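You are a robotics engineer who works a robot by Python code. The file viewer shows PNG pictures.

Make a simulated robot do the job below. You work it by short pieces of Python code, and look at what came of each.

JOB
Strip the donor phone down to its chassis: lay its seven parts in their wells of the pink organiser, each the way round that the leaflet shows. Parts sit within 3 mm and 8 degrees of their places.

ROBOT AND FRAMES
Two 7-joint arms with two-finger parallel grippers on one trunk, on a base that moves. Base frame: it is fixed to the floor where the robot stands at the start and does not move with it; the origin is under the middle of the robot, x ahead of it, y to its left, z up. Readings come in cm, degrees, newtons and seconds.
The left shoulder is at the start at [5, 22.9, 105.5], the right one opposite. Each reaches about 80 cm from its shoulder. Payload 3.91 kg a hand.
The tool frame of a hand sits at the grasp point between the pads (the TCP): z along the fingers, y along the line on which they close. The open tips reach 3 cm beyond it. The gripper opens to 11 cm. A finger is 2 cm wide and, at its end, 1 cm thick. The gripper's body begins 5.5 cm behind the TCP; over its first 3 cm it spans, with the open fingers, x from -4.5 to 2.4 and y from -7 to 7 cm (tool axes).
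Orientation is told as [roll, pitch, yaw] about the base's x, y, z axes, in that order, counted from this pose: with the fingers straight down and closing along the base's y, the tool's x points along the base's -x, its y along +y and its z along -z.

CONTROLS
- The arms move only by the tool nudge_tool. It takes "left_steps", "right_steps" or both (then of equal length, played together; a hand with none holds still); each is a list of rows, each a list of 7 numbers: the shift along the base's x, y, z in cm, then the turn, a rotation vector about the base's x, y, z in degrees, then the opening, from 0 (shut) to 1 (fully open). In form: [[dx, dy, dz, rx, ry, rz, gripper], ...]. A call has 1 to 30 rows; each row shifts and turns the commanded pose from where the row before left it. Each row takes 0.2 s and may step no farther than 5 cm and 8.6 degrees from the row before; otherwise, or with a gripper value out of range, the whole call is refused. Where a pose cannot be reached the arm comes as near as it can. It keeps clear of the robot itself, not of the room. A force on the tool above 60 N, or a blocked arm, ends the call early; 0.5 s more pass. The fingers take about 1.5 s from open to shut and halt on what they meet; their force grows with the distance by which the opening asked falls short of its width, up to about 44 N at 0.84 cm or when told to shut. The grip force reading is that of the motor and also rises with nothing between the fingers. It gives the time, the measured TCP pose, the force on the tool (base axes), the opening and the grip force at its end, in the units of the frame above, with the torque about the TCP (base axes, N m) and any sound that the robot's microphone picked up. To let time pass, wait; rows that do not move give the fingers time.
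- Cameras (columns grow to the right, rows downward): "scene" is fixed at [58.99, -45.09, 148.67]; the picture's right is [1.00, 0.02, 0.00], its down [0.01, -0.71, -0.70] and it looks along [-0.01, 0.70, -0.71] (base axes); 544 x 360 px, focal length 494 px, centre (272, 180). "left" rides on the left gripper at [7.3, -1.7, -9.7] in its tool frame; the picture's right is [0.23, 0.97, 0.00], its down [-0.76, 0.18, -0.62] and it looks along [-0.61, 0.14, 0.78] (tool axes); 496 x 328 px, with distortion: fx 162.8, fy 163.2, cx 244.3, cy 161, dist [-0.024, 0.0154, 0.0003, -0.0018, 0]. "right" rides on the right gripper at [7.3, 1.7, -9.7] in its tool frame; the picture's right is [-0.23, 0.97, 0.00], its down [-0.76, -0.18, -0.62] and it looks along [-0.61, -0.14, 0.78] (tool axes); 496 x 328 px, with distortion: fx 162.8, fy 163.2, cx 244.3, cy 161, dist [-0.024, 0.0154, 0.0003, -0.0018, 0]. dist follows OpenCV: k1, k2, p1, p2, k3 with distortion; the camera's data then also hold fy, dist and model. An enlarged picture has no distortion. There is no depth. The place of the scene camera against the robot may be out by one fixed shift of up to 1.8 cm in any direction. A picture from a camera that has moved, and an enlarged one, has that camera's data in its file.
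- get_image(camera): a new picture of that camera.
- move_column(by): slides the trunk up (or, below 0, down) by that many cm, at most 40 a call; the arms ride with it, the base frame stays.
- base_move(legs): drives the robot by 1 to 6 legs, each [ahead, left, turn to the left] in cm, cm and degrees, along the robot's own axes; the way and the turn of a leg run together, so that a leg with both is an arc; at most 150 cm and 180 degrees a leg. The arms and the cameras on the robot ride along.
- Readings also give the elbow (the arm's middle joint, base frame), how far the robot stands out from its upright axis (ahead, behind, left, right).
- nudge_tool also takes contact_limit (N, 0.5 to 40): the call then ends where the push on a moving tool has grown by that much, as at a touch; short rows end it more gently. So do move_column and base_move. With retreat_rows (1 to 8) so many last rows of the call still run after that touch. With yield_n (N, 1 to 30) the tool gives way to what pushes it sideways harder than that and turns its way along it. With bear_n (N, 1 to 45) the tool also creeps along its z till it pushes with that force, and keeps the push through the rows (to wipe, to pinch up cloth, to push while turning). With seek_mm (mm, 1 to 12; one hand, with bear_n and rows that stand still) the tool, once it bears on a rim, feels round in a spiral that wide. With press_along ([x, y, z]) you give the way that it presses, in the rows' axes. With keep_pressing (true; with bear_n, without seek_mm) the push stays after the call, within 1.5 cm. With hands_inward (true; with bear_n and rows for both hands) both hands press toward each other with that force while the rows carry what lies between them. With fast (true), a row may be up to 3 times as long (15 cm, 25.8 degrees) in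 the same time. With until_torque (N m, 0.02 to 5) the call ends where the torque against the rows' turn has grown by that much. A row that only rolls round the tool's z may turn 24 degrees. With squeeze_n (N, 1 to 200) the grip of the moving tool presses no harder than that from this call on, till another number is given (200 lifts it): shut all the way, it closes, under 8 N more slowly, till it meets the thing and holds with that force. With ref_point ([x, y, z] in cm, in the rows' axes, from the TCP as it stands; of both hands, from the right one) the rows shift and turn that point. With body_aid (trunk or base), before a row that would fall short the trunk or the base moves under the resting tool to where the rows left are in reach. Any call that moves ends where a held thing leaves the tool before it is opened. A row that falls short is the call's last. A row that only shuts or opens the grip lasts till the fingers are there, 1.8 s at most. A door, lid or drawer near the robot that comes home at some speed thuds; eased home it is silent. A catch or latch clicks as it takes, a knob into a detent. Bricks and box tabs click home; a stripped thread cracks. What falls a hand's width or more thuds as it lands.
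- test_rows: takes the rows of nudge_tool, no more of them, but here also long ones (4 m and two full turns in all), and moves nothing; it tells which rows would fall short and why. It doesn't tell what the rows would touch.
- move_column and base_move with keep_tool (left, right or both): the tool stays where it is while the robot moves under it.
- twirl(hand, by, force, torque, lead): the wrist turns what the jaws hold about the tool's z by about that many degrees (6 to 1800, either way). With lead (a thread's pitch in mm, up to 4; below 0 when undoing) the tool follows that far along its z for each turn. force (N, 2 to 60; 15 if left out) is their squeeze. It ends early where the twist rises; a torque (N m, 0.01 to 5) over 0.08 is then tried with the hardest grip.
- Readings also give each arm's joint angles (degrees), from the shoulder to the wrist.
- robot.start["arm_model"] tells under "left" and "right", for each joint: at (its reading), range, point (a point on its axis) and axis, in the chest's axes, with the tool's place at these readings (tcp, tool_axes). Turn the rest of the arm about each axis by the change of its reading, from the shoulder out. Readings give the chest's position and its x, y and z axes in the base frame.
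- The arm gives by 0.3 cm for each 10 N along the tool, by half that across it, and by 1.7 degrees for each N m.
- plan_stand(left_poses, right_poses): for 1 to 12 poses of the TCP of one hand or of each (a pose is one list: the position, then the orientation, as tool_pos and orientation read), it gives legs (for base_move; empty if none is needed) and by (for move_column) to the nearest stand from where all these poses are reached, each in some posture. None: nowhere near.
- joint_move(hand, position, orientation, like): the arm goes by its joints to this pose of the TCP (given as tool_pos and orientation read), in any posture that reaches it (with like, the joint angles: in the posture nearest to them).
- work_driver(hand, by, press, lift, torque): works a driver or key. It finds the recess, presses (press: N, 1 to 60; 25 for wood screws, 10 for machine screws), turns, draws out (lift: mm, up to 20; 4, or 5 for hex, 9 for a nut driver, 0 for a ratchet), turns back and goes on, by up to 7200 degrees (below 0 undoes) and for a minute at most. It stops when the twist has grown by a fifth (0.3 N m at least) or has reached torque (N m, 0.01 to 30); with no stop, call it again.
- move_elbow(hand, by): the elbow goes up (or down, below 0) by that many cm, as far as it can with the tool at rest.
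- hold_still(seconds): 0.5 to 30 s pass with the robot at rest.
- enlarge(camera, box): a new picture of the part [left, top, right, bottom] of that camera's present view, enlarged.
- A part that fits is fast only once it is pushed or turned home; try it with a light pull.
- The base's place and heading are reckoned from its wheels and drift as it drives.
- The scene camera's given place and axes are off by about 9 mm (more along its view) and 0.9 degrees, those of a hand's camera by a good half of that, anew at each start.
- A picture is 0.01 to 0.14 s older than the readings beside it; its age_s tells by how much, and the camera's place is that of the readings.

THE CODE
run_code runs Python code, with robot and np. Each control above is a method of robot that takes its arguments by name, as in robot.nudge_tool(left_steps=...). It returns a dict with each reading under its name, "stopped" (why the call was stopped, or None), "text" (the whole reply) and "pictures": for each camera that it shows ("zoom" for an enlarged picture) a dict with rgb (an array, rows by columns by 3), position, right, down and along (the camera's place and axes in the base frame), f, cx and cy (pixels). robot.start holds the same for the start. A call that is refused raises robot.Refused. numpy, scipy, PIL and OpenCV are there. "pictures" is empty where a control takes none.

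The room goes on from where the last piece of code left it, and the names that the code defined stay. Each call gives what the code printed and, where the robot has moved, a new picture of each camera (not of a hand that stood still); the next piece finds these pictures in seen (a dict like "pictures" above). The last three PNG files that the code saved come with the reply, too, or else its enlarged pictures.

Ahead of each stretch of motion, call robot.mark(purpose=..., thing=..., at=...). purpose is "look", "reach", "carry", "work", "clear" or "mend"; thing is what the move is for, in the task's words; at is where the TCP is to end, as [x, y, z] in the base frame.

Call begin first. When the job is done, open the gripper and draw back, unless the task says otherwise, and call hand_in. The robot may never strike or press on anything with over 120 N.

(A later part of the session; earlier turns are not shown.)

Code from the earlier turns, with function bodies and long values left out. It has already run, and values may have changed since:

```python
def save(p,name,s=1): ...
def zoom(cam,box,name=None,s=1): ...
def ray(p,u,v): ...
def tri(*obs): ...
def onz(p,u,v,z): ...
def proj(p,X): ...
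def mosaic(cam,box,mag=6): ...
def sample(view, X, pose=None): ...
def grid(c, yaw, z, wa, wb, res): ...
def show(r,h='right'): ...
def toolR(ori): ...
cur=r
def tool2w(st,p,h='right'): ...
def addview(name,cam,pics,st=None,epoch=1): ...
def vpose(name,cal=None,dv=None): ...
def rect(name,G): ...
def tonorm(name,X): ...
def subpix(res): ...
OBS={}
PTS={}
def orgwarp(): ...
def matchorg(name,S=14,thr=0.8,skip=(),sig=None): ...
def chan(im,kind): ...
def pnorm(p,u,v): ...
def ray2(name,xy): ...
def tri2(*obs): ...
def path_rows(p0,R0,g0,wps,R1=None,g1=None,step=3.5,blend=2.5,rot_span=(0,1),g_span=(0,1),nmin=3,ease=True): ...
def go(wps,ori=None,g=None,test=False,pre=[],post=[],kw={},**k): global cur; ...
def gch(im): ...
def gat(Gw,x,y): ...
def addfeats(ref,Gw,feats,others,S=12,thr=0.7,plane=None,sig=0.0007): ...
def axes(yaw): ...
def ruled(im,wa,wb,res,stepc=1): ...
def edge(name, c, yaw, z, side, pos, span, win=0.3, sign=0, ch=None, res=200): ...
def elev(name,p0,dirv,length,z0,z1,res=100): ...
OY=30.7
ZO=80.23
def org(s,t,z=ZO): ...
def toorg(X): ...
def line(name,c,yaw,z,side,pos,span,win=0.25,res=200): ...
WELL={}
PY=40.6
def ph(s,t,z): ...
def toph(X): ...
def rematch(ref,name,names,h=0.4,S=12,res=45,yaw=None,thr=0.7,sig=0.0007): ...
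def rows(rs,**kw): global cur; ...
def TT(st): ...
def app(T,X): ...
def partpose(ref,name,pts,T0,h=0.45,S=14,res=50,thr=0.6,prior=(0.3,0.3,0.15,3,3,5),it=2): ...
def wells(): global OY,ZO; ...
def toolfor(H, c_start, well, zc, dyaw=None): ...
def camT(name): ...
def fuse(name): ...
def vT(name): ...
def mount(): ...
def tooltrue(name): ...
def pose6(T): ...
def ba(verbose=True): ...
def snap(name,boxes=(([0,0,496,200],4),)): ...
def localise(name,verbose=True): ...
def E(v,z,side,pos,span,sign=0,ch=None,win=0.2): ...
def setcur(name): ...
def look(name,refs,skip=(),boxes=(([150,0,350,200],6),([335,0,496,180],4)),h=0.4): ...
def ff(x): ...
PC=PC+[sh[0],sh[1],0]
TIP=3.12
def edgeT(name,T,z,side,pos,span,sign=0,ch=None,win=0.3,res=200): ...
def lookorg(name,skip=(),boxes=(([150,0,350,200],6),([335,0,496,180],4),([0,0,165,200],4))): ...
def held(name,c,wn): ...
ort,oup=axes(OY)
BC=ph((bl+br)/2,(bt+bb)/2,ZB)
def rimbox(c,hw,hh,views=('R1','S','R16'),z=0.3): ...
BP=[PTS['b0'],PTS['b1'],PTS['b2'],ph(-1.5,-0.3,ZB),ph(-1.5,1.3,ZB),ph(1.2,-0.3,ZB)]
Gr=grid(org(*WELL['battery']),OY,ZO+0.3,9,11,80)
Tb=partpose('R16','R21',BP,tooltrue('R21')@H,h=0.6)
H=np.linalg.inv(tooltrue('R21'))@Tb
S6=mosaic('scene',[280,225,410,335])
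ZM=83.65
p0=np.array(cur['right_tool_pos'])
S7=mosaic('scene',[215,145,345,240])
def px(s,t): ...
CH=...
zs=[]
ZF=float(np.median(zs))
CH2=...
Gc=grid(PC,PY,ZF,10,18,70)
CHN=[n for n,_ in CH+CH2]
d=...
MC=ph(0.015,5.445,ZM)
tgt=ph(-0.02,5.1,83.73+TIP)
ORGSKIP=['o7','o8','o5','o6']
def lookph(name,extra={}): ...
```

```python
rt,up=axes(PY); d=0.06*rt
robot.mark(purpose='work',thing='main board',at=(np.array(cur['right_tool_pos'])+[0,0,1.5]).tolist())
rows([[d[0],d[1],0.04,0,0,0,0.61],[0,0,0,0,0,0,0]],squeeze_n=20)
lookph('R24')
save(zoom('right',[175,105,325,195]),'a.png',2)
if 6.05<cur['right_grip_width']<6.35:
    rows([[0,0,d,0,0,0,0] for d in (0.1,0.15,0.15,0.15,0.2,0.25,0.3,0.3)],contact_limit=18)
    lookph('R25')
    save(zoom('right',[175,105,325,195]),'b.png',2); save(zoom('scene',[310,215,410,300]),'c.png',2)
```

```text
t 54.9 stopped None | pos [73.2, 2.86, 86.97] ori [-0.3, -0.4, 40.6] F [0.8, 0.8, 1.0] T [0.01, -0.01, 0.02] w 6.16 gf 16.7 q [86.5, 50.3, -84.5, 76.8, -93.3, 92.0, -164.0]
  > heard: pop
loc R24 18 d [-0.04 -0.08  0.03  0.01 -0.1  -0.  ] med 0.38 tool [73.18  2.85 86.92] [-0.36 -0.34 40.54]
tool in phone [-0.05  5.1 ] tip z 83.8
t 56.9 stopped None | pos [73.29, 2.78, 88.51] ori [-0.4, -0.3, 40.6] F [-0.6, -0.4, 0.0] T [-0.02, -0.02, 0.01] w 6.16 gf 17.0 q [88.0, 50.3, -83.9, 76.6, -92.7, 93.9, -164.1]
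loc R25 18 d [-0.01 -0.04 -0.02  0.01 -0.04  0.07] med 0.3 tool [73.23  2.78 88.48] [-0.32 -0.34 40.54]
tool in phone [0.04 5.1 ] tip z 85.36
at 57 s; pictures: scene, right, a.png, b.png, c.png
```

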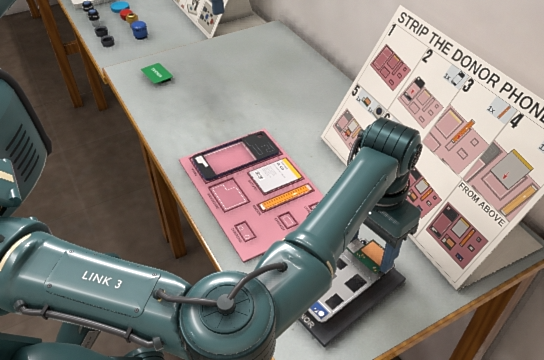

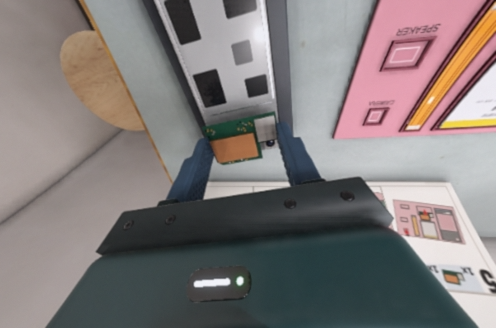

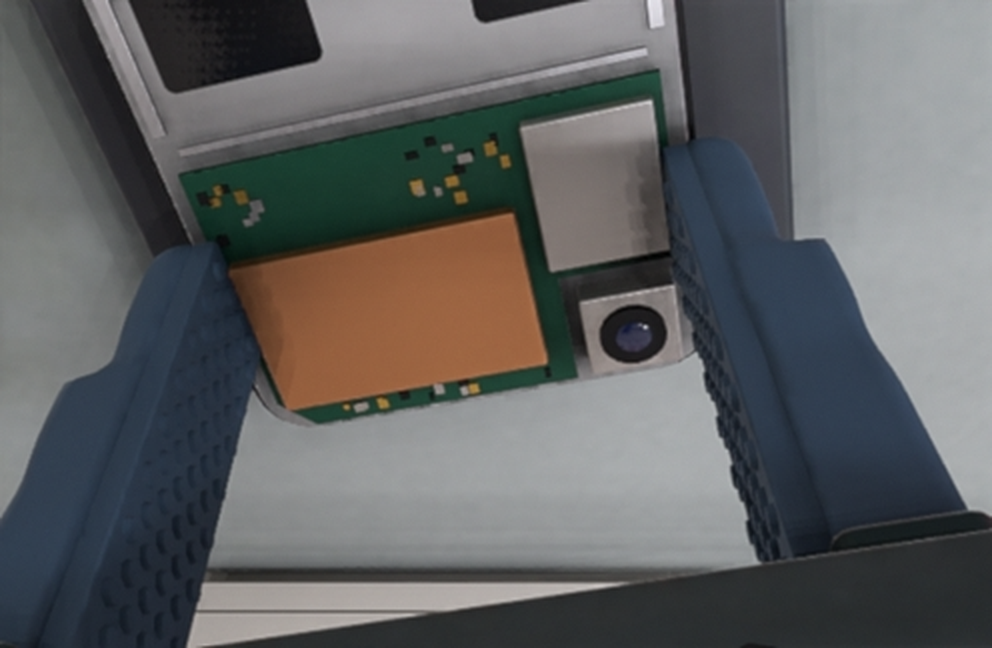

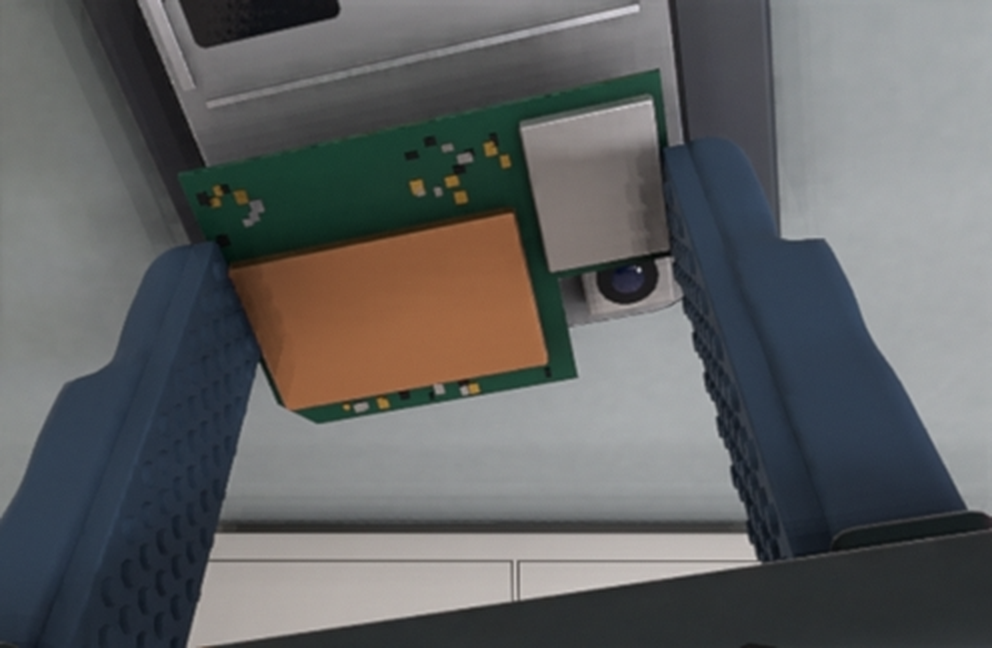

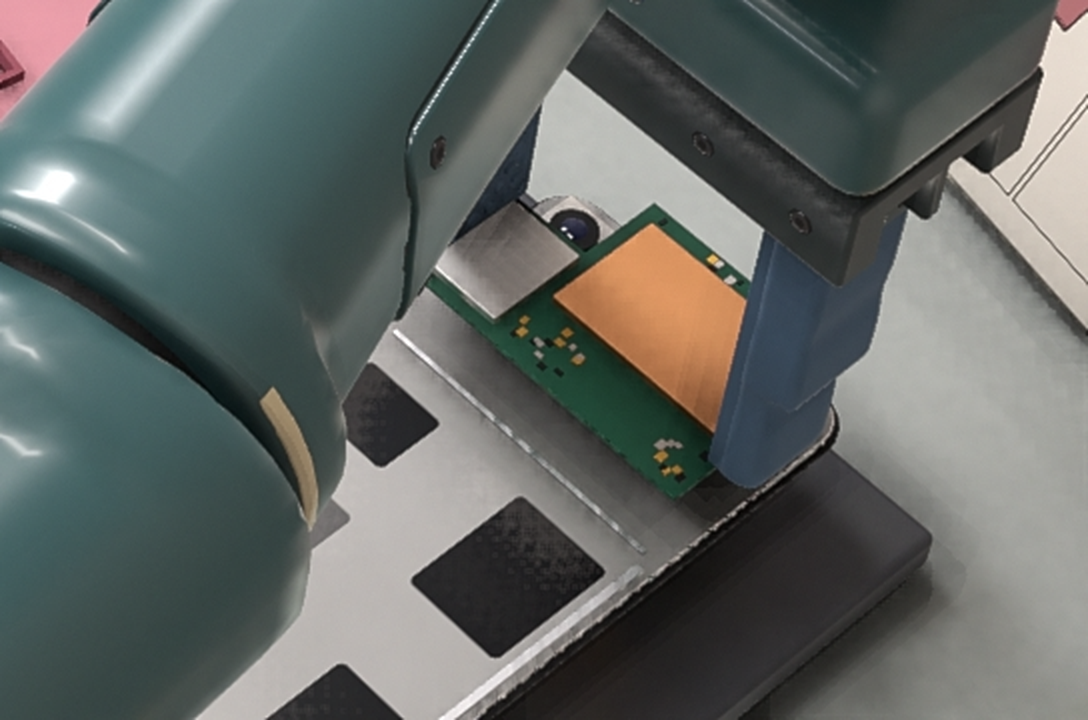

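```python
MP=[ph(-0.49,3.83,83.74),ph(2.73,3.76,83.74),ph(-1.42,3.5,83.9),ph(-1.1,4.62,83.9),ph(0.5,7.6,83.74),ph(1.9,7.6,83.74),ph(-1.42,5.6,83.9)]
Tm=partpose('R22','R25',MP,tooltrue('R25')@np.linalg.inv(tooltrue('R24')),h=[.6,.45,.3,.3,.2,.2,.18])
H=np.linalg.inv(tooltrue('R25'))@Tm; print('in tool',app(H,MC),H[:3,:3]@[0,0,1])
rimbox(WELL['main'],3.68,2.72,('R1',))
p,o=toolfor(H,MC,WELL['main'],ZO+0.1); print(p,o)
p0=np.array(cur['right_tool_pos'])
wp=[p0+[-1.5,0.8,0.5],[p[0]+1.5,p[1]-1,87.5],p+[0,0,0.65]]
robot.mark(purpose='carry',thing='main board',at=p.tolist())
go(wp,o,blend=3,step=3)
MS=['o13','o14','o15','o16','o17','o18']
lookorg('R26',skip=ORGSKIP+MS)
Tm=partpose('R22','R26',MP,tooltrue('R26')@H,h=[.6,.45,.3,.3,.2,.2,.18]); H=np.linalg.inv(tooltrue('R26'))@Tm; T1=held('R26',MC,'main')
Gr=grid(org(*WELL['main']),OY,ZO+0.3,9,8,90)
save(np.hstack([ruled(rect('R1',Gr),9,8,90),ruled(rect('R26',Gr),9,8,90)]),'a.png')
```

```text
partpose d [-0.    0.03  0.1  -0.22 -0.44 -0.03] scores [0.99, 0.97, 0.99, 1.0, 0.99, 0.99, 0.99] res 0.37
in tool [-0.34 -0.02  3.17] [-0.  0. -1.]
R1 [-3.897, 3.518, -7.918, -2.448] c -0.19 -5.18
[49.34 19.22 83.75] [ 0.09 -0.15 30.61]
t 60.5 stopped None | pos [49.31, 19.43, 84.23] ori [0.1, 0.0, 30.8] F [-0.4, 0.0, -0.2] T [0.02, -0.02, 0.05] w 6.16 gf 16.6 q [83.8, 29.5, -87.4, 106.0, -95.2, 91.0, -104.2]
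  > right joints allow a turn about the tool's z of: [280.0, -60.0]
loc R26 6 d [-0.02 -0.02 -0.04  0.05 -0.01  0.01] med 0.33 tool [49.2  19.43 84.32] [ 0.12  0.04 30.85]
['o11', 'o12', 't0', 't1', 't2', 't6'] tool in org [-0.51 -5.51] tip above floor 0.72
partpose d [-0.   -0.    0.01  0.2  -0.15  0.03] scores [0.99, 0.98, 0.99, 0.99, 0.85, 0.89, 0.99] res 0.16
part [-0.49 -5.17] off [-0.25 -0.03] z above floor 0.69 yaw off 0.27 pitch 0.04
at 61 s; pictures: scene, right, a.png
```

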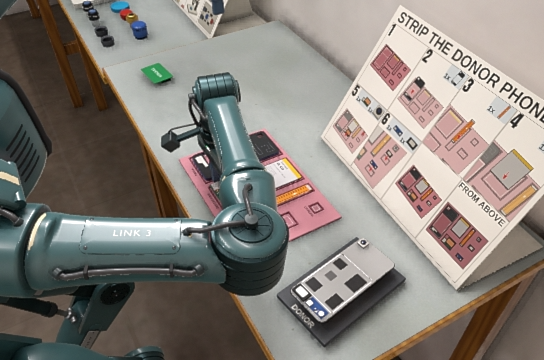

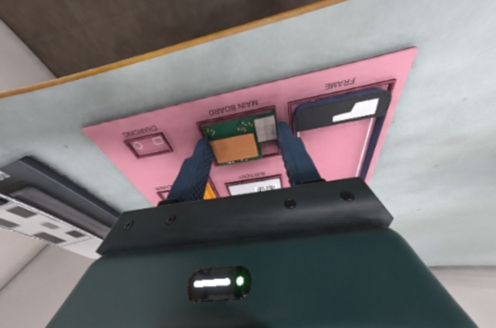

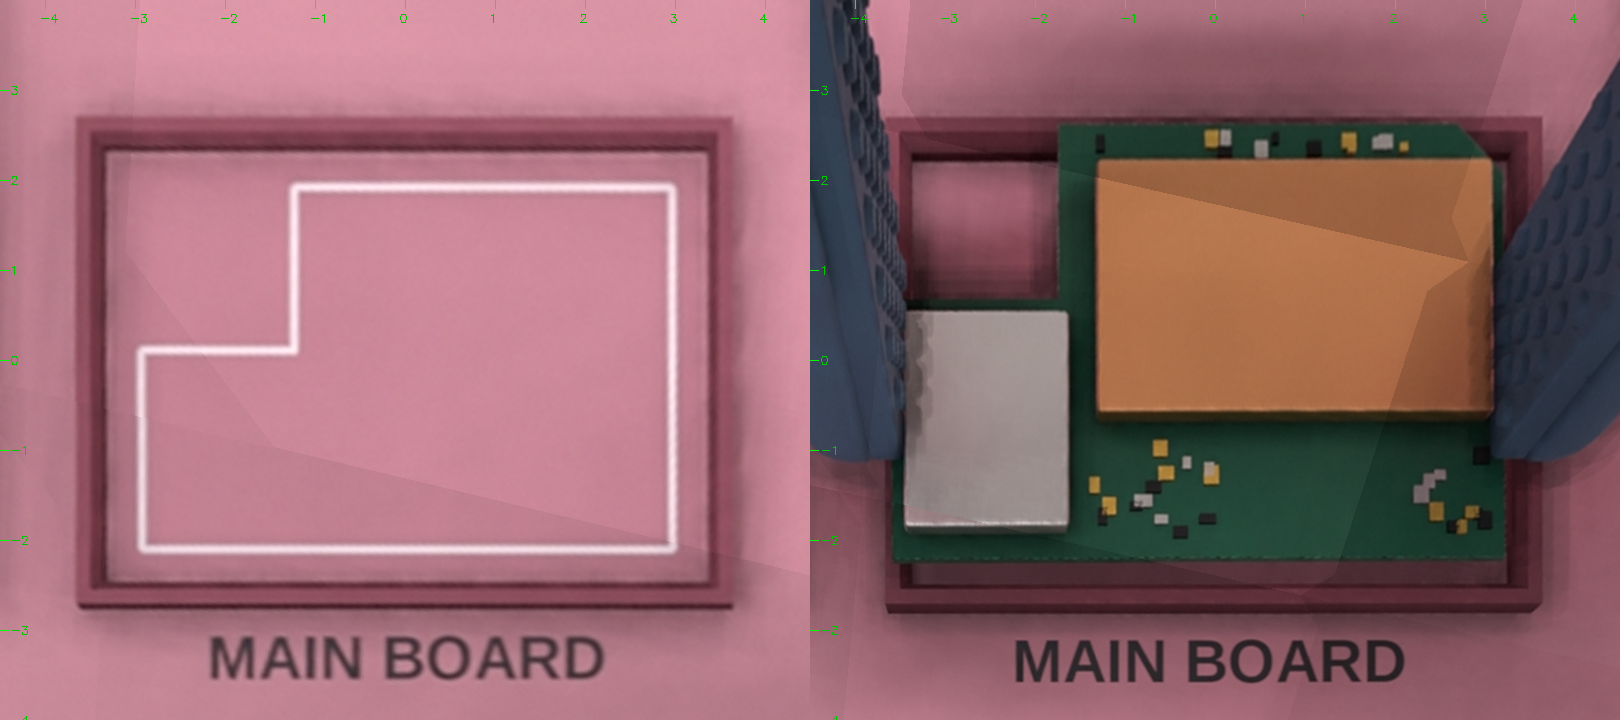

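```python
d=0.19*ort+0.02*oup
rows([[d[0]*.7,d[1]*.7,-0.08,0,0,-0.1,0],[d[0]*.3,d[1]*.3,-0.14,0,0,0,0]])
lookorg('R27',skip=ORGSKIP+MS); T1=held('R27',MC,'main')
off=toorg(app(T1,MC))-WELL['main']
if np.abs(off).max()<0.12:
    rows([[0,0,-0.12,0,0,0,0],[0,0,-0.09,0,0,0,0],[0,0,-0.06,0,0,0,0]],contact_limit=2)
    lookorg('R28',skip=ORGSKIP+MS)
    Tm=partpose('R22','R28',MP,tooltrue('R28')@H,h=[.6,.45,.3,.3,.2,.2,.18]); H=np.linalg.inv(tooltrue('R28'))@Tm; T1=held('R28',MC,'main')
    save(ruled(rect('R28',Gr),9,8,90),'a.png')
else: save(ruled(rect('R27',Gr),9,8,90),'a.png')
S8=mosaic('scene',[280,225,410,335]); addview('S8','scene',S8)
save(ruled(rect('S8',grid(ph(-2,6.5,0),PY,84.0,5,5,160)),5,5,160,0.5),'b.png')
```

```text
t 61.2 stopped None | pos [49.3, 19.13, 84.07] ori [0.0, 0.1, 30.4] F [0.7, 0.4, -1.1] T [-0.02, -0.01, -0.06] w 6.16 gf 17.0 q [83.6, 29.9, -87.5, 106.2, -95.5, 90.8, -103.9]
loc R27 6 d [ 0.04  0.03 -0.04 -0.01  0.04  0.1 ] med 0.32 tool [49.32 19.22 84.12] [ 0.12  0.03 30.33]
['o11', 'o12', 't0', 't1', 't2', 't6'] tool in org [-0.27 -5.52] tip above floor 0.52
part [-0.25 -5.18] off [-0.01 -0.04] z above floor 0.49 yaw off -0.26 pitch 0.05
t 62.7 stopped stopped in row 3 (right hand): the force on the tool changed by as much as was asked; the commanded pose now lies on the row's line, as far along as the tool got | pos [49.5, 19.2, 83.97] ori [0.1, 0.0, 30.5] F [-0.4, 0.1, -0.1] T [0.04, -0.01, 0.02] w 6.16 gf 17.1 q [83.4, 30.0, -87.6, 106.0, -95.7, 90.6, -104.2]
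  > stopped in row 3 (right hand): the force on the tool changed by as much as was asked; the commanded pose now lies on the row's line, as far along as the tool got
loc R28 6 d [ 0.03 -0.09 -0.03  0.09 -0.01  0.03] med 0.35 tool [49.44 19.2  83.9 ] [ 0.18  0.05 30.39]
['o11', 'o12', 't0', 't1', 't2', 't6'] tool in org [-0.19 -5.42] tip above floor 0.3
partpose d [ 0.    0.   -0.01 -0.23  0.29 -0.06] scores [0.99, 0.98, 0.99, 0.99, 0.71, 0.69, 0.99] res 0.22
part [-0.18 -5.09] off [0.06 0.06] z above floor 0.26 yaw off -0.25 pitch -0.34
at 63 s; pictures: scene, right, a.png, b.png
```

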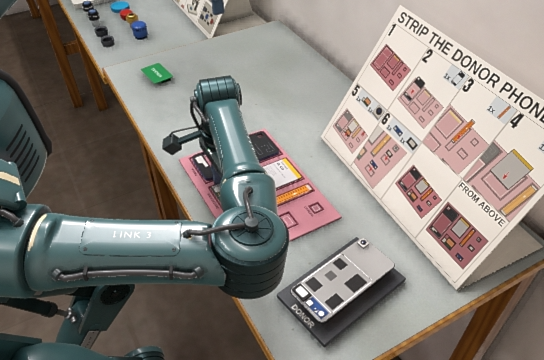

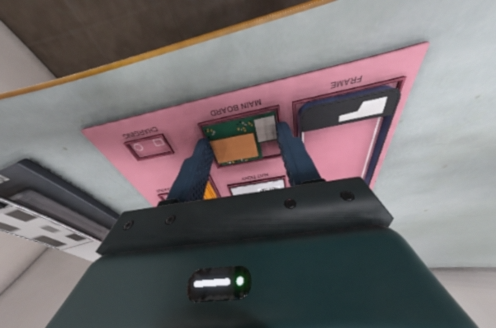

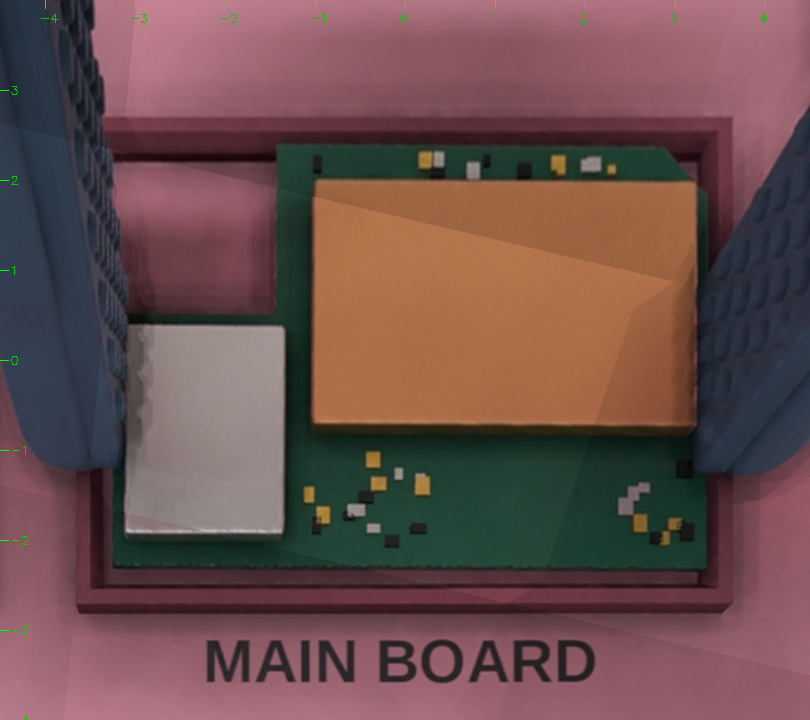

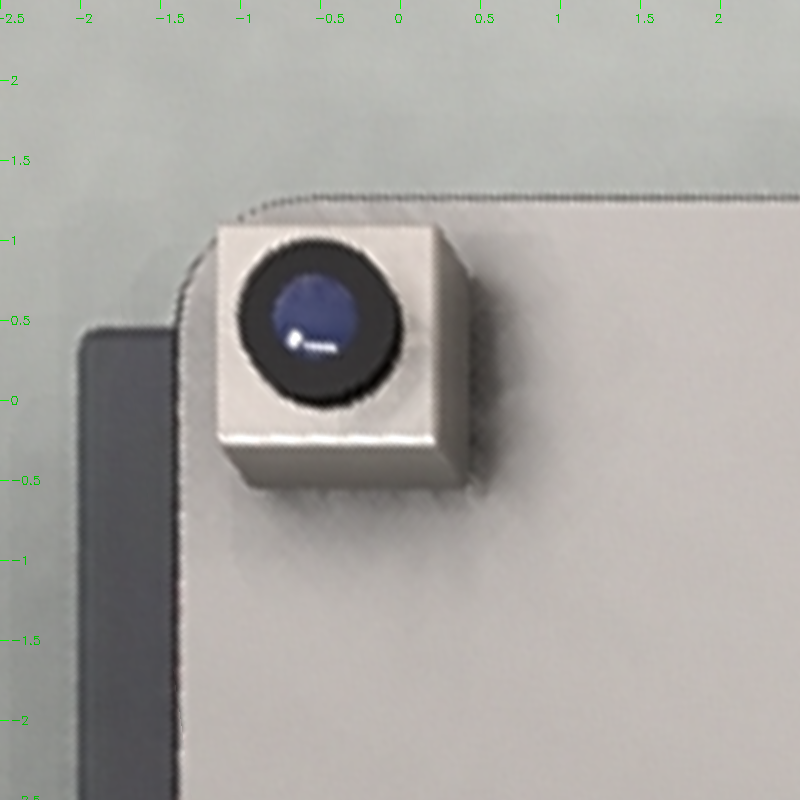

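```python
ZC=84.0
for v in ('R22','S8'):
    print(v,E(v,ZC,'s',-3.14,(7.3,7.5),0,None,0.12),E(v,ZC,'s',-1.77,(6.4,6.6),-1,None,0.12),E(v,ZC,'t',6.23,(-2.9,-2.0),1,None,0.12),E(v,ZC,'t',7.6,(-2.1,-1.9),0,None,0.12))
CC=ph(-2.455,6.91,ZC)
ORGSKIP+=MS
p0=np.array(cur['right_tool_pos'])
robot.mark(purpose='clear',thing='main board',at=(p0+[0,0,1.5]).tolist())
rows([[0,0,0,0,0,0,0.63],[0,0,0.5,0,0,0,0.63],[0,0,1.0,0,0,0,0.61]])
p0=np.array(cur['right_tool_pos']); tgt=CC+[0,0,TIP+0.6]
robot.mark(purpose='reach',thing='camera',at=(CC+[0,0,TIP-0.22]).tolist())
go([p0+[2,-1.5,4],tgt+[-1,0.6,2.2],tgt],PY,0.215,blend=3,g_span=(0,0.8))
lookph('R29')
S9=mosaic('scene',[195,165,295,230]); addview('S9','scene',S9)
save(np.hstack([ruled(rect('S9',Gr),9,8,90),ruled(rect('R29',grid(CC,PY,ZC,4,4,180)),4,4,180,0.5)]),'a.png')
```

```text
R22 -3.125 -1.73 6.23 7.59
S8 -3.14 -1.795 6.22 7.58
t 64.1 stopped None | pos [49.38, 19.25, 85.38] ori [0.3, 0.0, 30.3] F [0.5, 0.3, 0.0] T [0.01, -0.02, -0.01] w 6.82 gf 0.0 q [84.8, 29.9, -86.5, 106.1, -94.0, 92.0, -104.1]
t 67.2 stopped None | pos [73.12, 5.78, 87.88] ori [-0.1, 0.1, 40.9] F [0.5, 0.5, 0.4] T [0.0, -0.02, -0.01] w 2.37 gf 0.1 q [86.9, 45.4, -83.0, 73.3, -93.5, 94.1, -162.8]
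  > right joints allow a turn about the tool's z of: [330.0, -10.0]
loc R29 14 d [-0.   -0.03  0.03  0.02 -0.01  0.02] med 0.31 tool [73.06  5.82 87.81] [-0.04  0.09 40.82]
tool in phone [-2.38  6.95] tip z 84.69
at 67 s; pictures: scene, right, a.png
```

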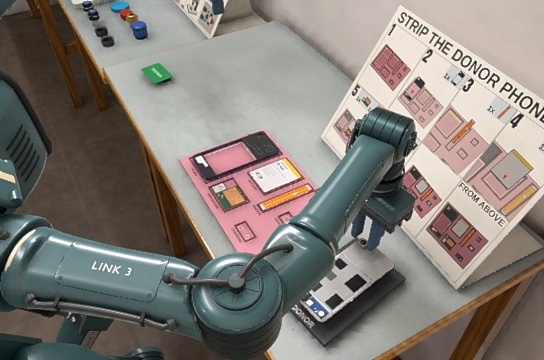

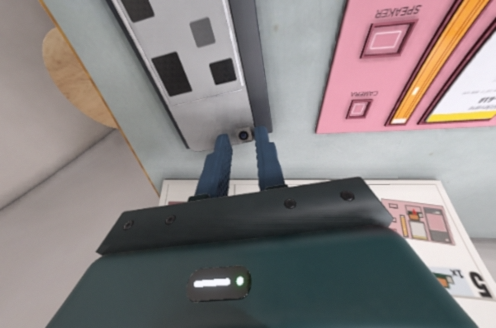

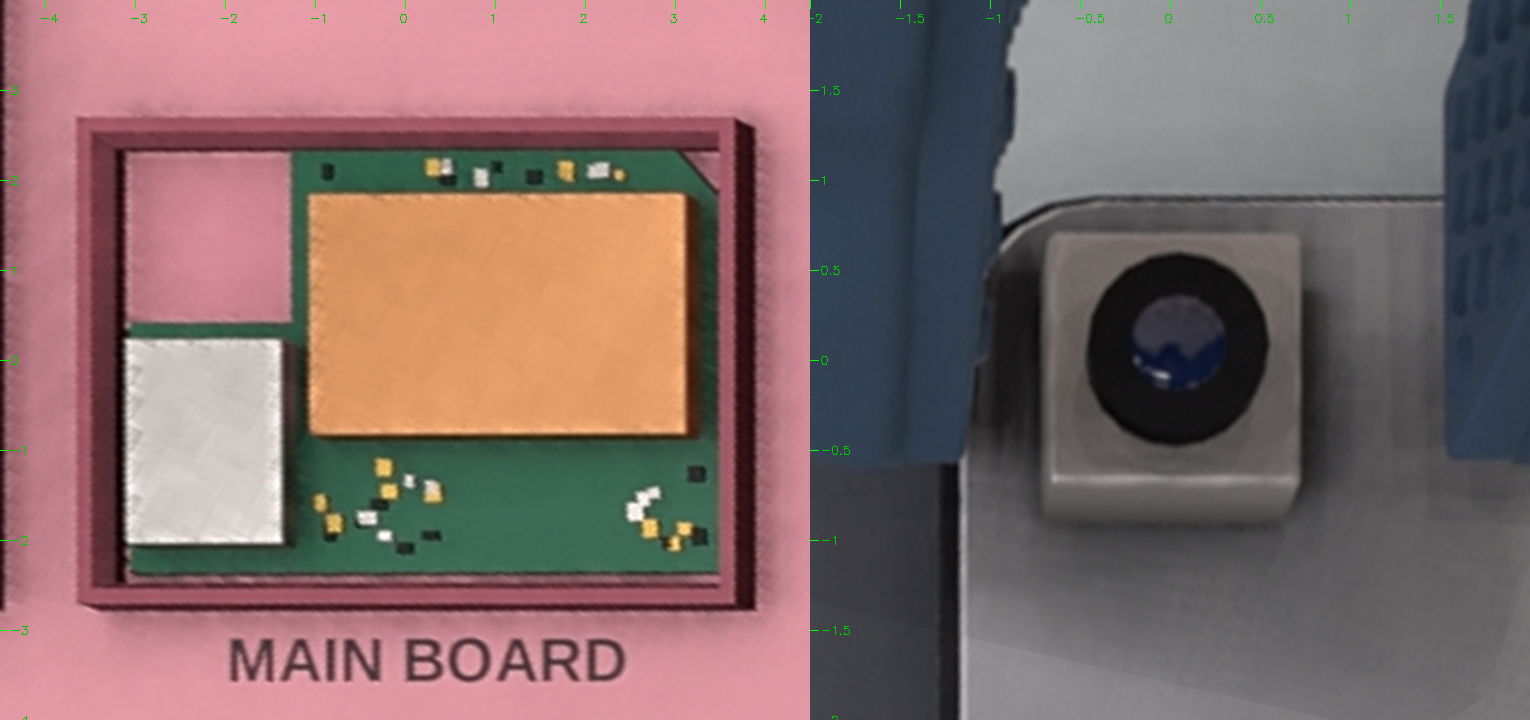

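```python
CC=ph(-2.44,6.91,ZC)
tgt=CC+[0,0,TIP-0.22]; go([tgt],PY,0.2,step=0.5)
lookph('R30')
p0=np.array(cur['right_tool_pos']); e=tgt-p0; print('err',e)
if np.abs(e).max()<0.2:
    robot.mark(purpose='work',thing='camera',at=(p0+[0,0,1.5]).tolist())
    rows([[0.5*e[0],0.5*e[1],0.5*e[2],0,0,0,0.17],[0,0,0,0,0,0,0]],squeeze_n=14)
    lookph('R31')
    if 1.2<cur['right_grip_width']<1.5:
        rows([[0,0,d,0,0,0,0] for d in (0.1,0.15,0.2,0.25,0.3,0.3)],contact_limit=14)
        lookph('R32')
        save(zoom('right',[200,105,290,165]),'b.png',2); save(zoom('scene',[330,210,400,265]),'c.png',2)
```

```text
t 68.5 stopped None | pos [73.11, 5.93, 86.74] ori [-0.2, 0.1, 40.4] F [-0.9, 0.3, -0.7] T [0.02, -0.01, -0.02] w 2.28 gf 0.1 q [86.0, 45.4, -83.2, 73.2, -93.9, 93.0, -162.4]
  > right joints allow a turn about the tool's z of: [330.0, -10.0]
loc R30 13 d [-0.12  0.06 -0.06 -0.02  0.03  0.07] med 0.2 tool [73.14  5.83 86.88] [-0.06  0.06 40.32]
tool in phone [-2.34  7.01] tip z 83.76
err [-0.14  0.01  0.02]
t 69.8 stopped None | pos [72.92, 5.83, 86.9] ori [-0.1, 0.0, 40.2] F [-0.3, -0.3, -0.1] T [0.01, 0.04, 0.0] w 1.33 gf 10.9 q [86.0, 45.6, -83.2, 73.7, -93.9, 93.0, -162.2]
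  > heard: pop
loc R31 13 d [-0.06 -0.02 -0.02  0.03  0.04 -0.01] med 0.23 tool [72.99  5.77 86.89] [-0.05  0.03 40.31]
tool in phone [-2.39  6.86] tip z 83.77
t 71.5 stopped None | pos [72.9, 5.71, 88.23] ori [-0.1, 0.0, 40.4] F [0.8, -0.5, 0.8] T [0.01, -0.01, 0.04] w 1.32 gf 13.0 q [87.1, 45.7, -82.8, 73.7, -93.4, 94.5, -162.3]
loc R32 15 d [-0.09 -0.03 -0.    0.02 -0.02  0.04] med 0.3 tool [72.98  5.68 88.16] [-0.05  0.01 40.34]
tool in phone [-2.33  6.79] tip z 85.04
at 72 s; pictures: scene, right, b.png, c.png
```

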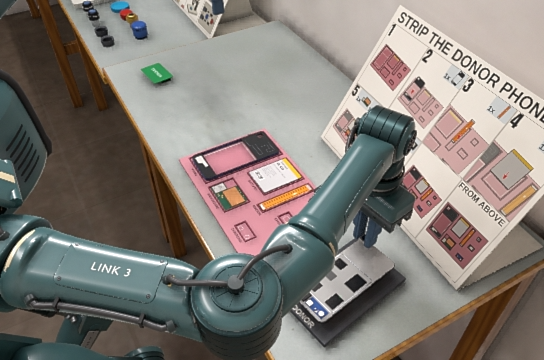

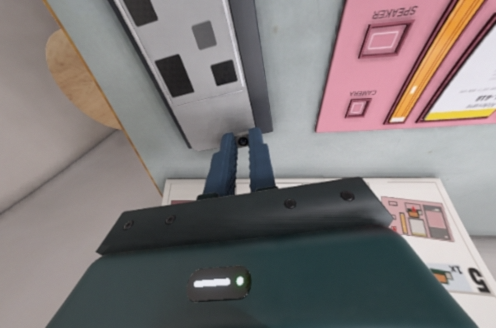

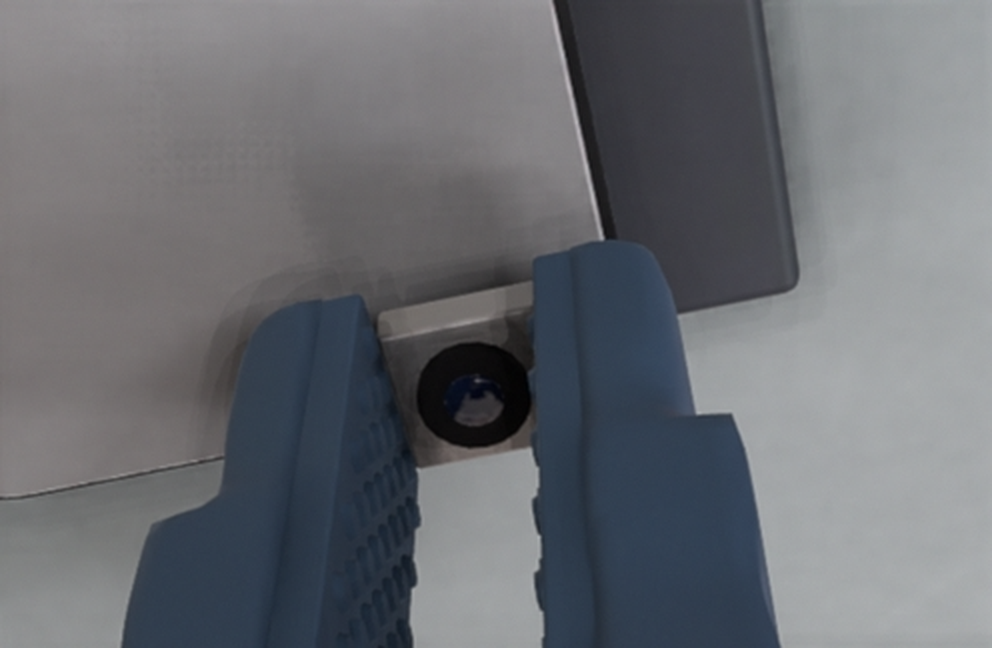

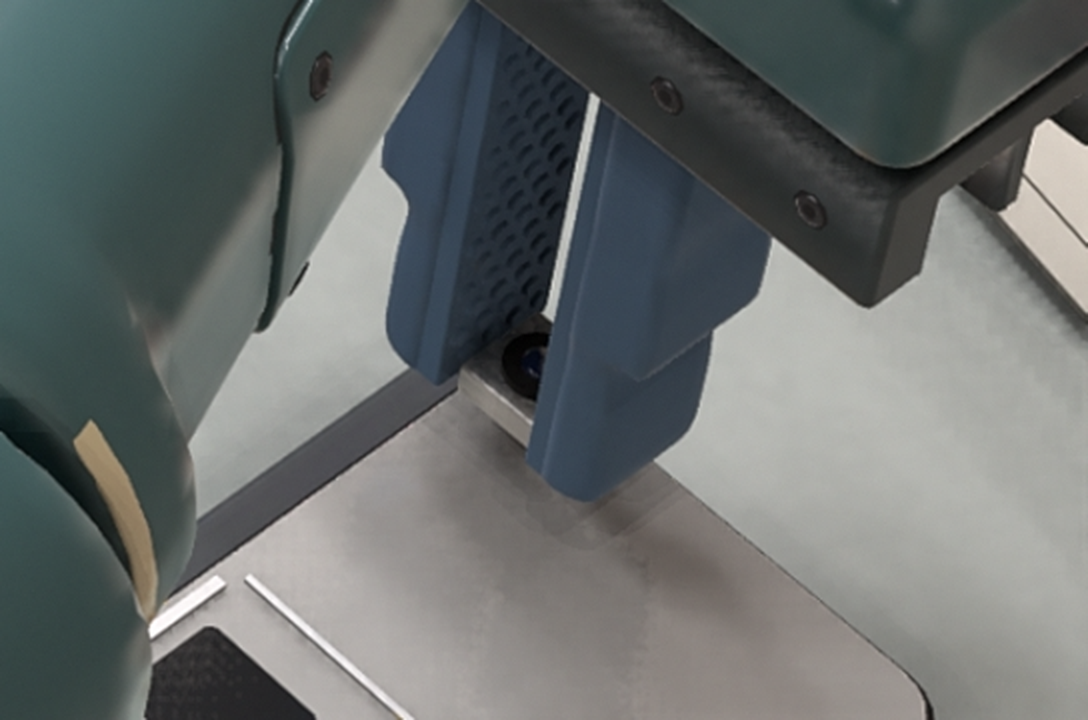

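```python
T0=tooltrue('R32')@np.linalg.inv(tooltrue('R31'))
Tc=partpose('R29','R32',[CC+[0,0,0.1]],T0,h=0.52,res=100,prior=(0.3,0.3,0.01,0.01,0.01,0.01))
Gk=grid(CC,PY,ZC,3,3,180); A=np.hstack([ruled(rect('R29',Gk),3,3,180,0.5),ruled(rect('R32',app(Tc,Gk)),3,3,180,0.5)])
H=np.linalg.inv(tooltrue('R32'))@Tc; print('in tool',app(H,CC))
rimbox(WELL['camera'],1.05,1.05,('R1',))
p,o=toolfor(H,CC,WELL['camera'],ZO+0.43); o=[0,0,OY]; print(p,o)
p0=np.array(cur['right_tool_pos'])
wp=[p0+[-1,1.5,0.4],[p[0]+0.5,p[1]-0.8,87.5],p+[0,0,0.65]]
robot.mark(purpose='carry',thing='camera',at=p.tolist())
go(wp,o,blend=2.5,step=2.5)
lookorg('R33',skip=ORGSKIP+['o9']); T1=held('R33',CC,'camera')
Gr=grid(org(*WELL['camera']),OY,ZO+0.3,3,3,180)
save(np.vstack([A,np.hstack([ruled(rect('R1',Gr),3,3,180,0.5),ruled(rect('R33',Gr),3,3,180,0.5)])]),'a.png')
```

```text
partpose d [ 0.04 -0.03  0.    0.   -0.    0.  ] scores [0.92] res 0.01
in tool [-0.07  0.    2.89]
R1 [9.557, 11.732, 6.129, 8.369] c 10.64 7.25
[65.88 16.31 83.8 ] [0, 0, 30.647709564834297]
t 73.8 stopped None | pos [65.93, 16.57, 84.35] ori [-0.3, -0.2, 30.8] F [0.3, -0.1, -0.6] T [0.03, 0.02, 0.06] w 1.32 gf 12.7 q [83.5, 33.0, -84.6, 77.6, -95.9, 90.6, -136.2]
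  > right joints allow a turn about the tool's z of: [310.0, -30.0]
loc R33 3 d [-0.02 -0.   -0.05  0.02 -0.02 -0.02] med 0.18 tool [65.93 16.57 84.36] [-0.22 -0.15 30.79]
['o10', 't4', 't5'] tool in org [10.48  7.43] tip above floor 0.75
part [10.49  7.5 ] off [-0.18  0.19] z above floor 0.98 yaw off 0.43 pitch 0.18
at 74 s; pictures: scene, right, a.png
```

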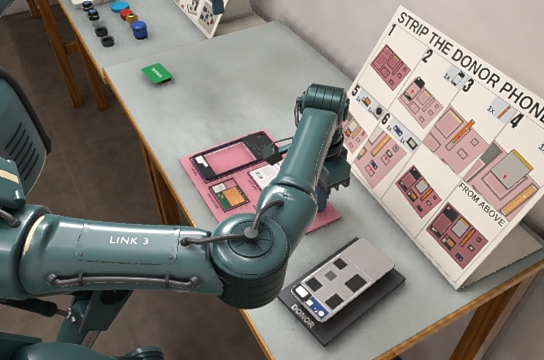

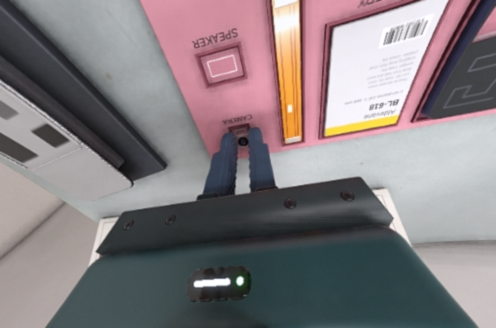

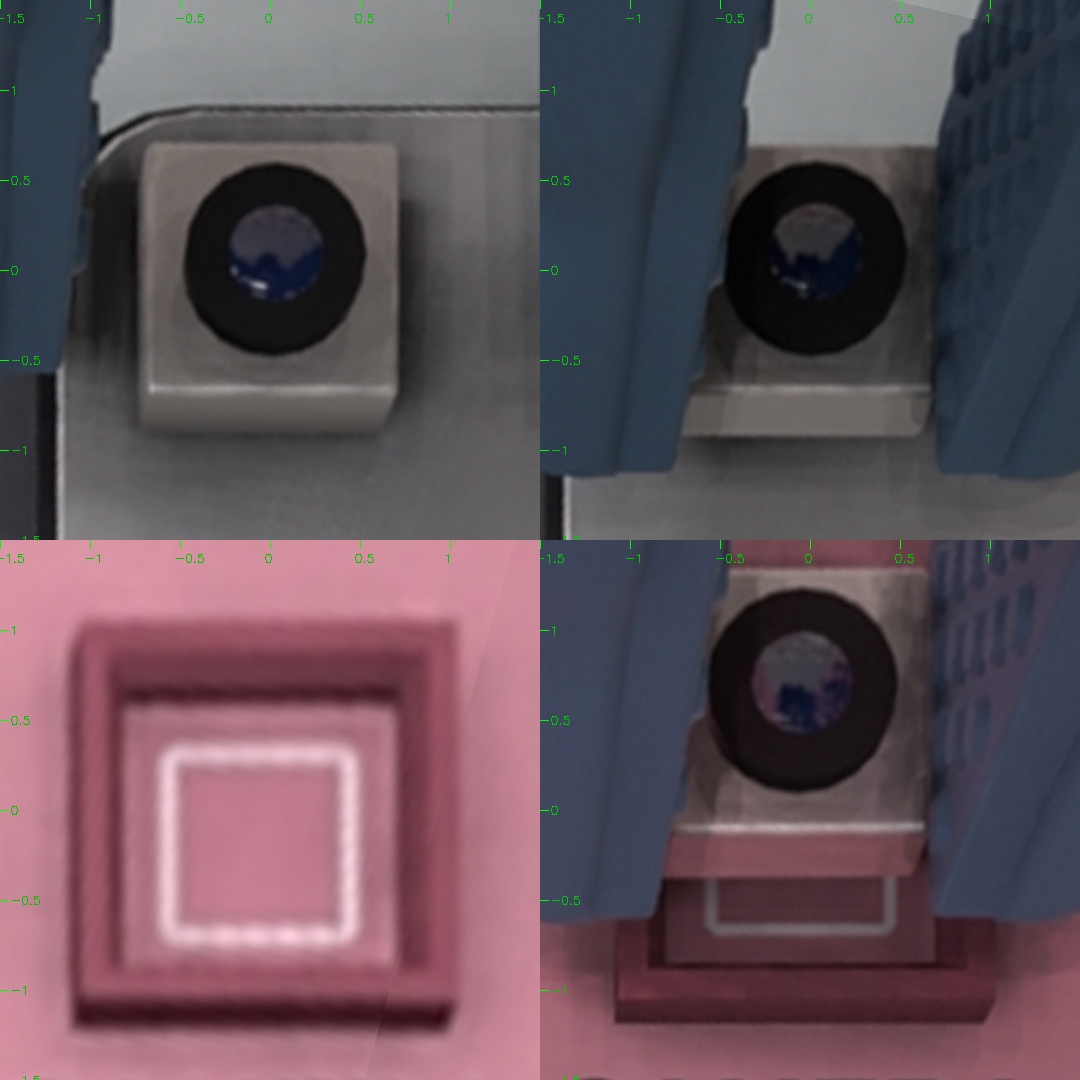

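```python
WELL['camera']=WELL['camera']+[-0.02,0]
d=0.11*ort-0.17*oup
rows([[d[0]*.7,d[1]*.7,-0.08,0,0,-0.1,0],[d[0]*.3,d[1]*.3,-0.12,0,0,0,0]])
lookorg('R34',skip=ORGSKIP+['o9']); T1=held('R34',CC,'camera')
off=toorg(app(T1,CC))-WELL['camera']; last='R34'
if np.abs(off).max()<0.12:
    d=-0.4*(off[0]*ort+off[1]*oup)
    rows([[d[0],d[1],-0.12,0,0,0,0],[0,0,-0.1,0,0,0,0],[0,0,-0.07,0,0,0,0],[0,0,-0.05,0,0,0,0]],contact_limit=2)
    lookorg('R35',skip=ORGSKIP+['o9']); T1=held('R35',CC,'camera'); last='R35'
S10=mosaic('scene',[280,255,370,335]); addview('S10','scene',S10)
save(ruled(rect(last,Gr),3,3,180,0.5),'a.png')
Gl=grid(ph(0,-6.8,0),PY,83.65,9,4,150)
save(np.vstack([ruled(rect(v,Gl),9,4,150,0.5) for v in('S10','R17')]),'b.png')
```

```text
t 74.5 stopped None | pos [65.88, 16.32, 84.33] ori [-0.2, -0.3, 30.9] F [-0.2, -0.1, -0.2] T [-0.01, -0.02, -0.02] w 1.32 gf 12.2 q [83.3, 33.6, -84.7, 78.5, -96.0, 90.5, -135.9]
loc R34 3 d [ 0.01 -0.05 -0.01  0.05 -0.    0.02] med 0.21 tool [65.76 16.33 84.27] [-0.12 -0.21 30.89]
['o10', 't4', 't5'] tool in org [10.6   7.16] tip above floor 0.67
part [10.61  7.24] off [-0.05 -0.08] z above floor 0.9 yaw off 0.53 pitch 0.24
t 75.6 stopped None | pos [65.79, 16.35, 84.0] ori [-0.2, -0.3, 30.9] F [0.4, 0.0, 0.5] T [0.02, -0.03, 0.03] w 1.32 gf 12.5 q [83.1, 33.5, -84.8, 78.4, -96.2, 90.1, -135.9]
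loc R35 3 d [-0.05 -0.04  0.01  0.04 -0.07  0.01] med 0.15 tool [65.78 16.32 83.98] [-0.22 -0.22 30.89]
['o10', 't4', 't5'] tool in org [10.62  7.17] tip above floor 0.37
part [10.63  7.25] off [-0.03 -0.06] z above floor 0.6 yaw off 0.54 pitch 0.24
at 76 s; pictures: scene, right, a.png, b.png
```

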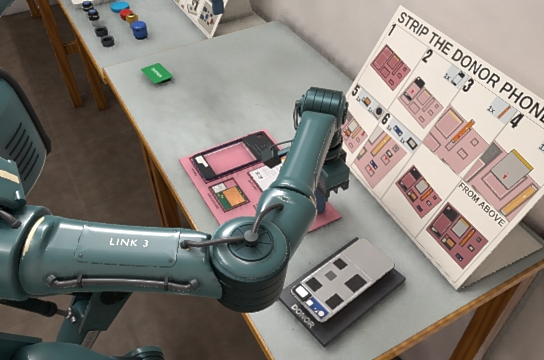

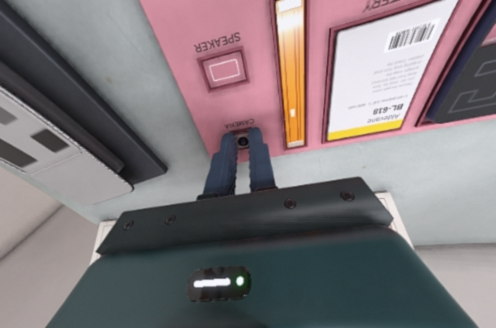

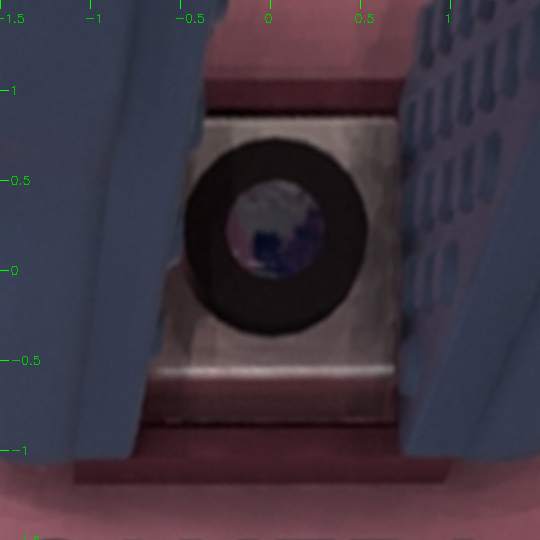

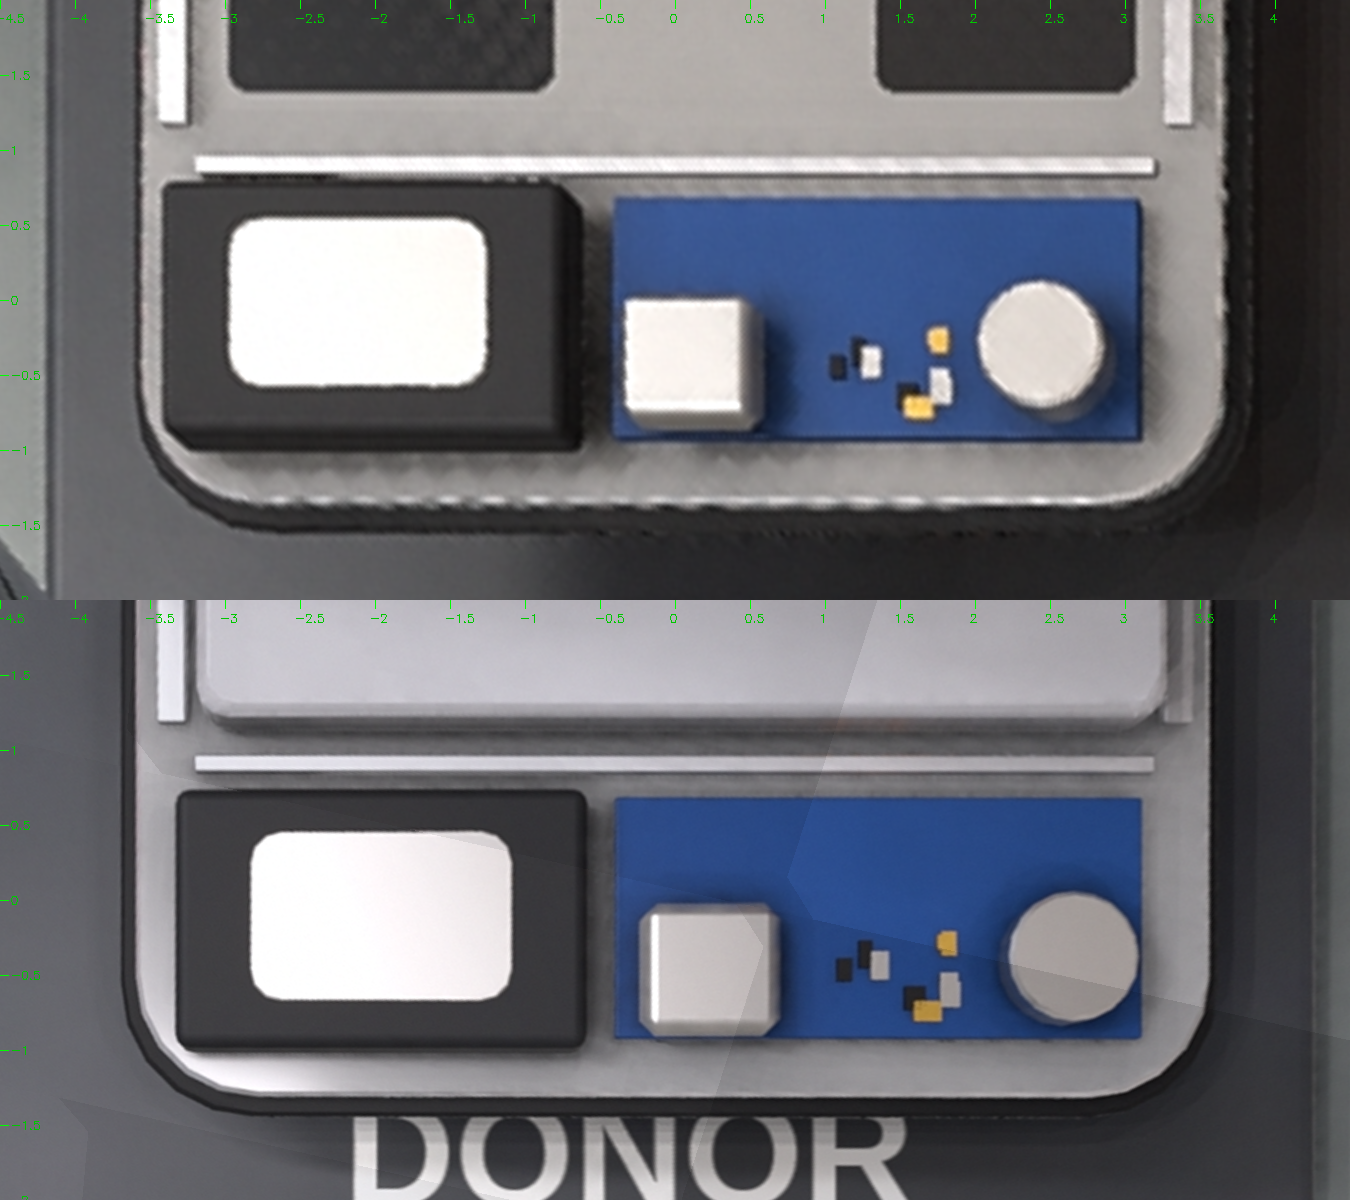

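```python
WELL['charging']=np.array([9.24,-6.5]); rimbox(WELL['charging'],2.12,1.15,('R1','R26')); rimbox(WELL['speaker'],1.72,1.2,('R1','R35'))
for v in ('R16','R17','S10'):
    print(v,'board',E(v,83.65,'s',-0.4,(-6.7,-6.2),1,(-1,0,1),0.1),E(v,83.65,'s',3.11,(-6.6,-6.2),-1,(-1,0,1),0.1),E(v,83.65,'t',-7.72,(0.8,1.4),1,(-1,0,1),0.1),E(v,83.65,'t',-6.12,(0.8,2.4),-1,(-1,0,1),0.1),
      'usb',E(v,83.9,'t',-7.7,(0,0.4),1,(1,0,0),0.1),E(v,83.9,'t',-6.83,(0,0.4),-1,(1,0,0),0.1))
tgt=ph(0.7,-7.26,83.71+TIP+0.9)
p0=np.array(cur['right_tool_pos'])
go([p0+[0,0,1.5],p0+[0.3,-3,5],tgt+[0,1.5,2.2],tgt],PY-90,0.17,blend=3,test=True,rot_span=(0.1,0.9))
```

```text
R1 [7.02, 11.385, -7.71, -5.34] c 9.2 -6.53
R26 [7.19, 11.26, -7.76, -5.345] c 9.22 -6.55
R1 [8.911, 12.381, -0.01, 2.51] c 10.65 1.25
R35 [8.946, 12.456, 0.09, 2.575] c 10.7 1.33
R16 board -0.395 3.105 -7.725 -6.12 usb -7.735 -6.875
R17 board -0.395 3.11 -7.72 -6.12 usb -7.735 -6.87
S10 board -0.415 3.095 -7.725 -6.125 usb -7.65 -6.91
19 every row is in reach
at 76 s; pictures: scene
```

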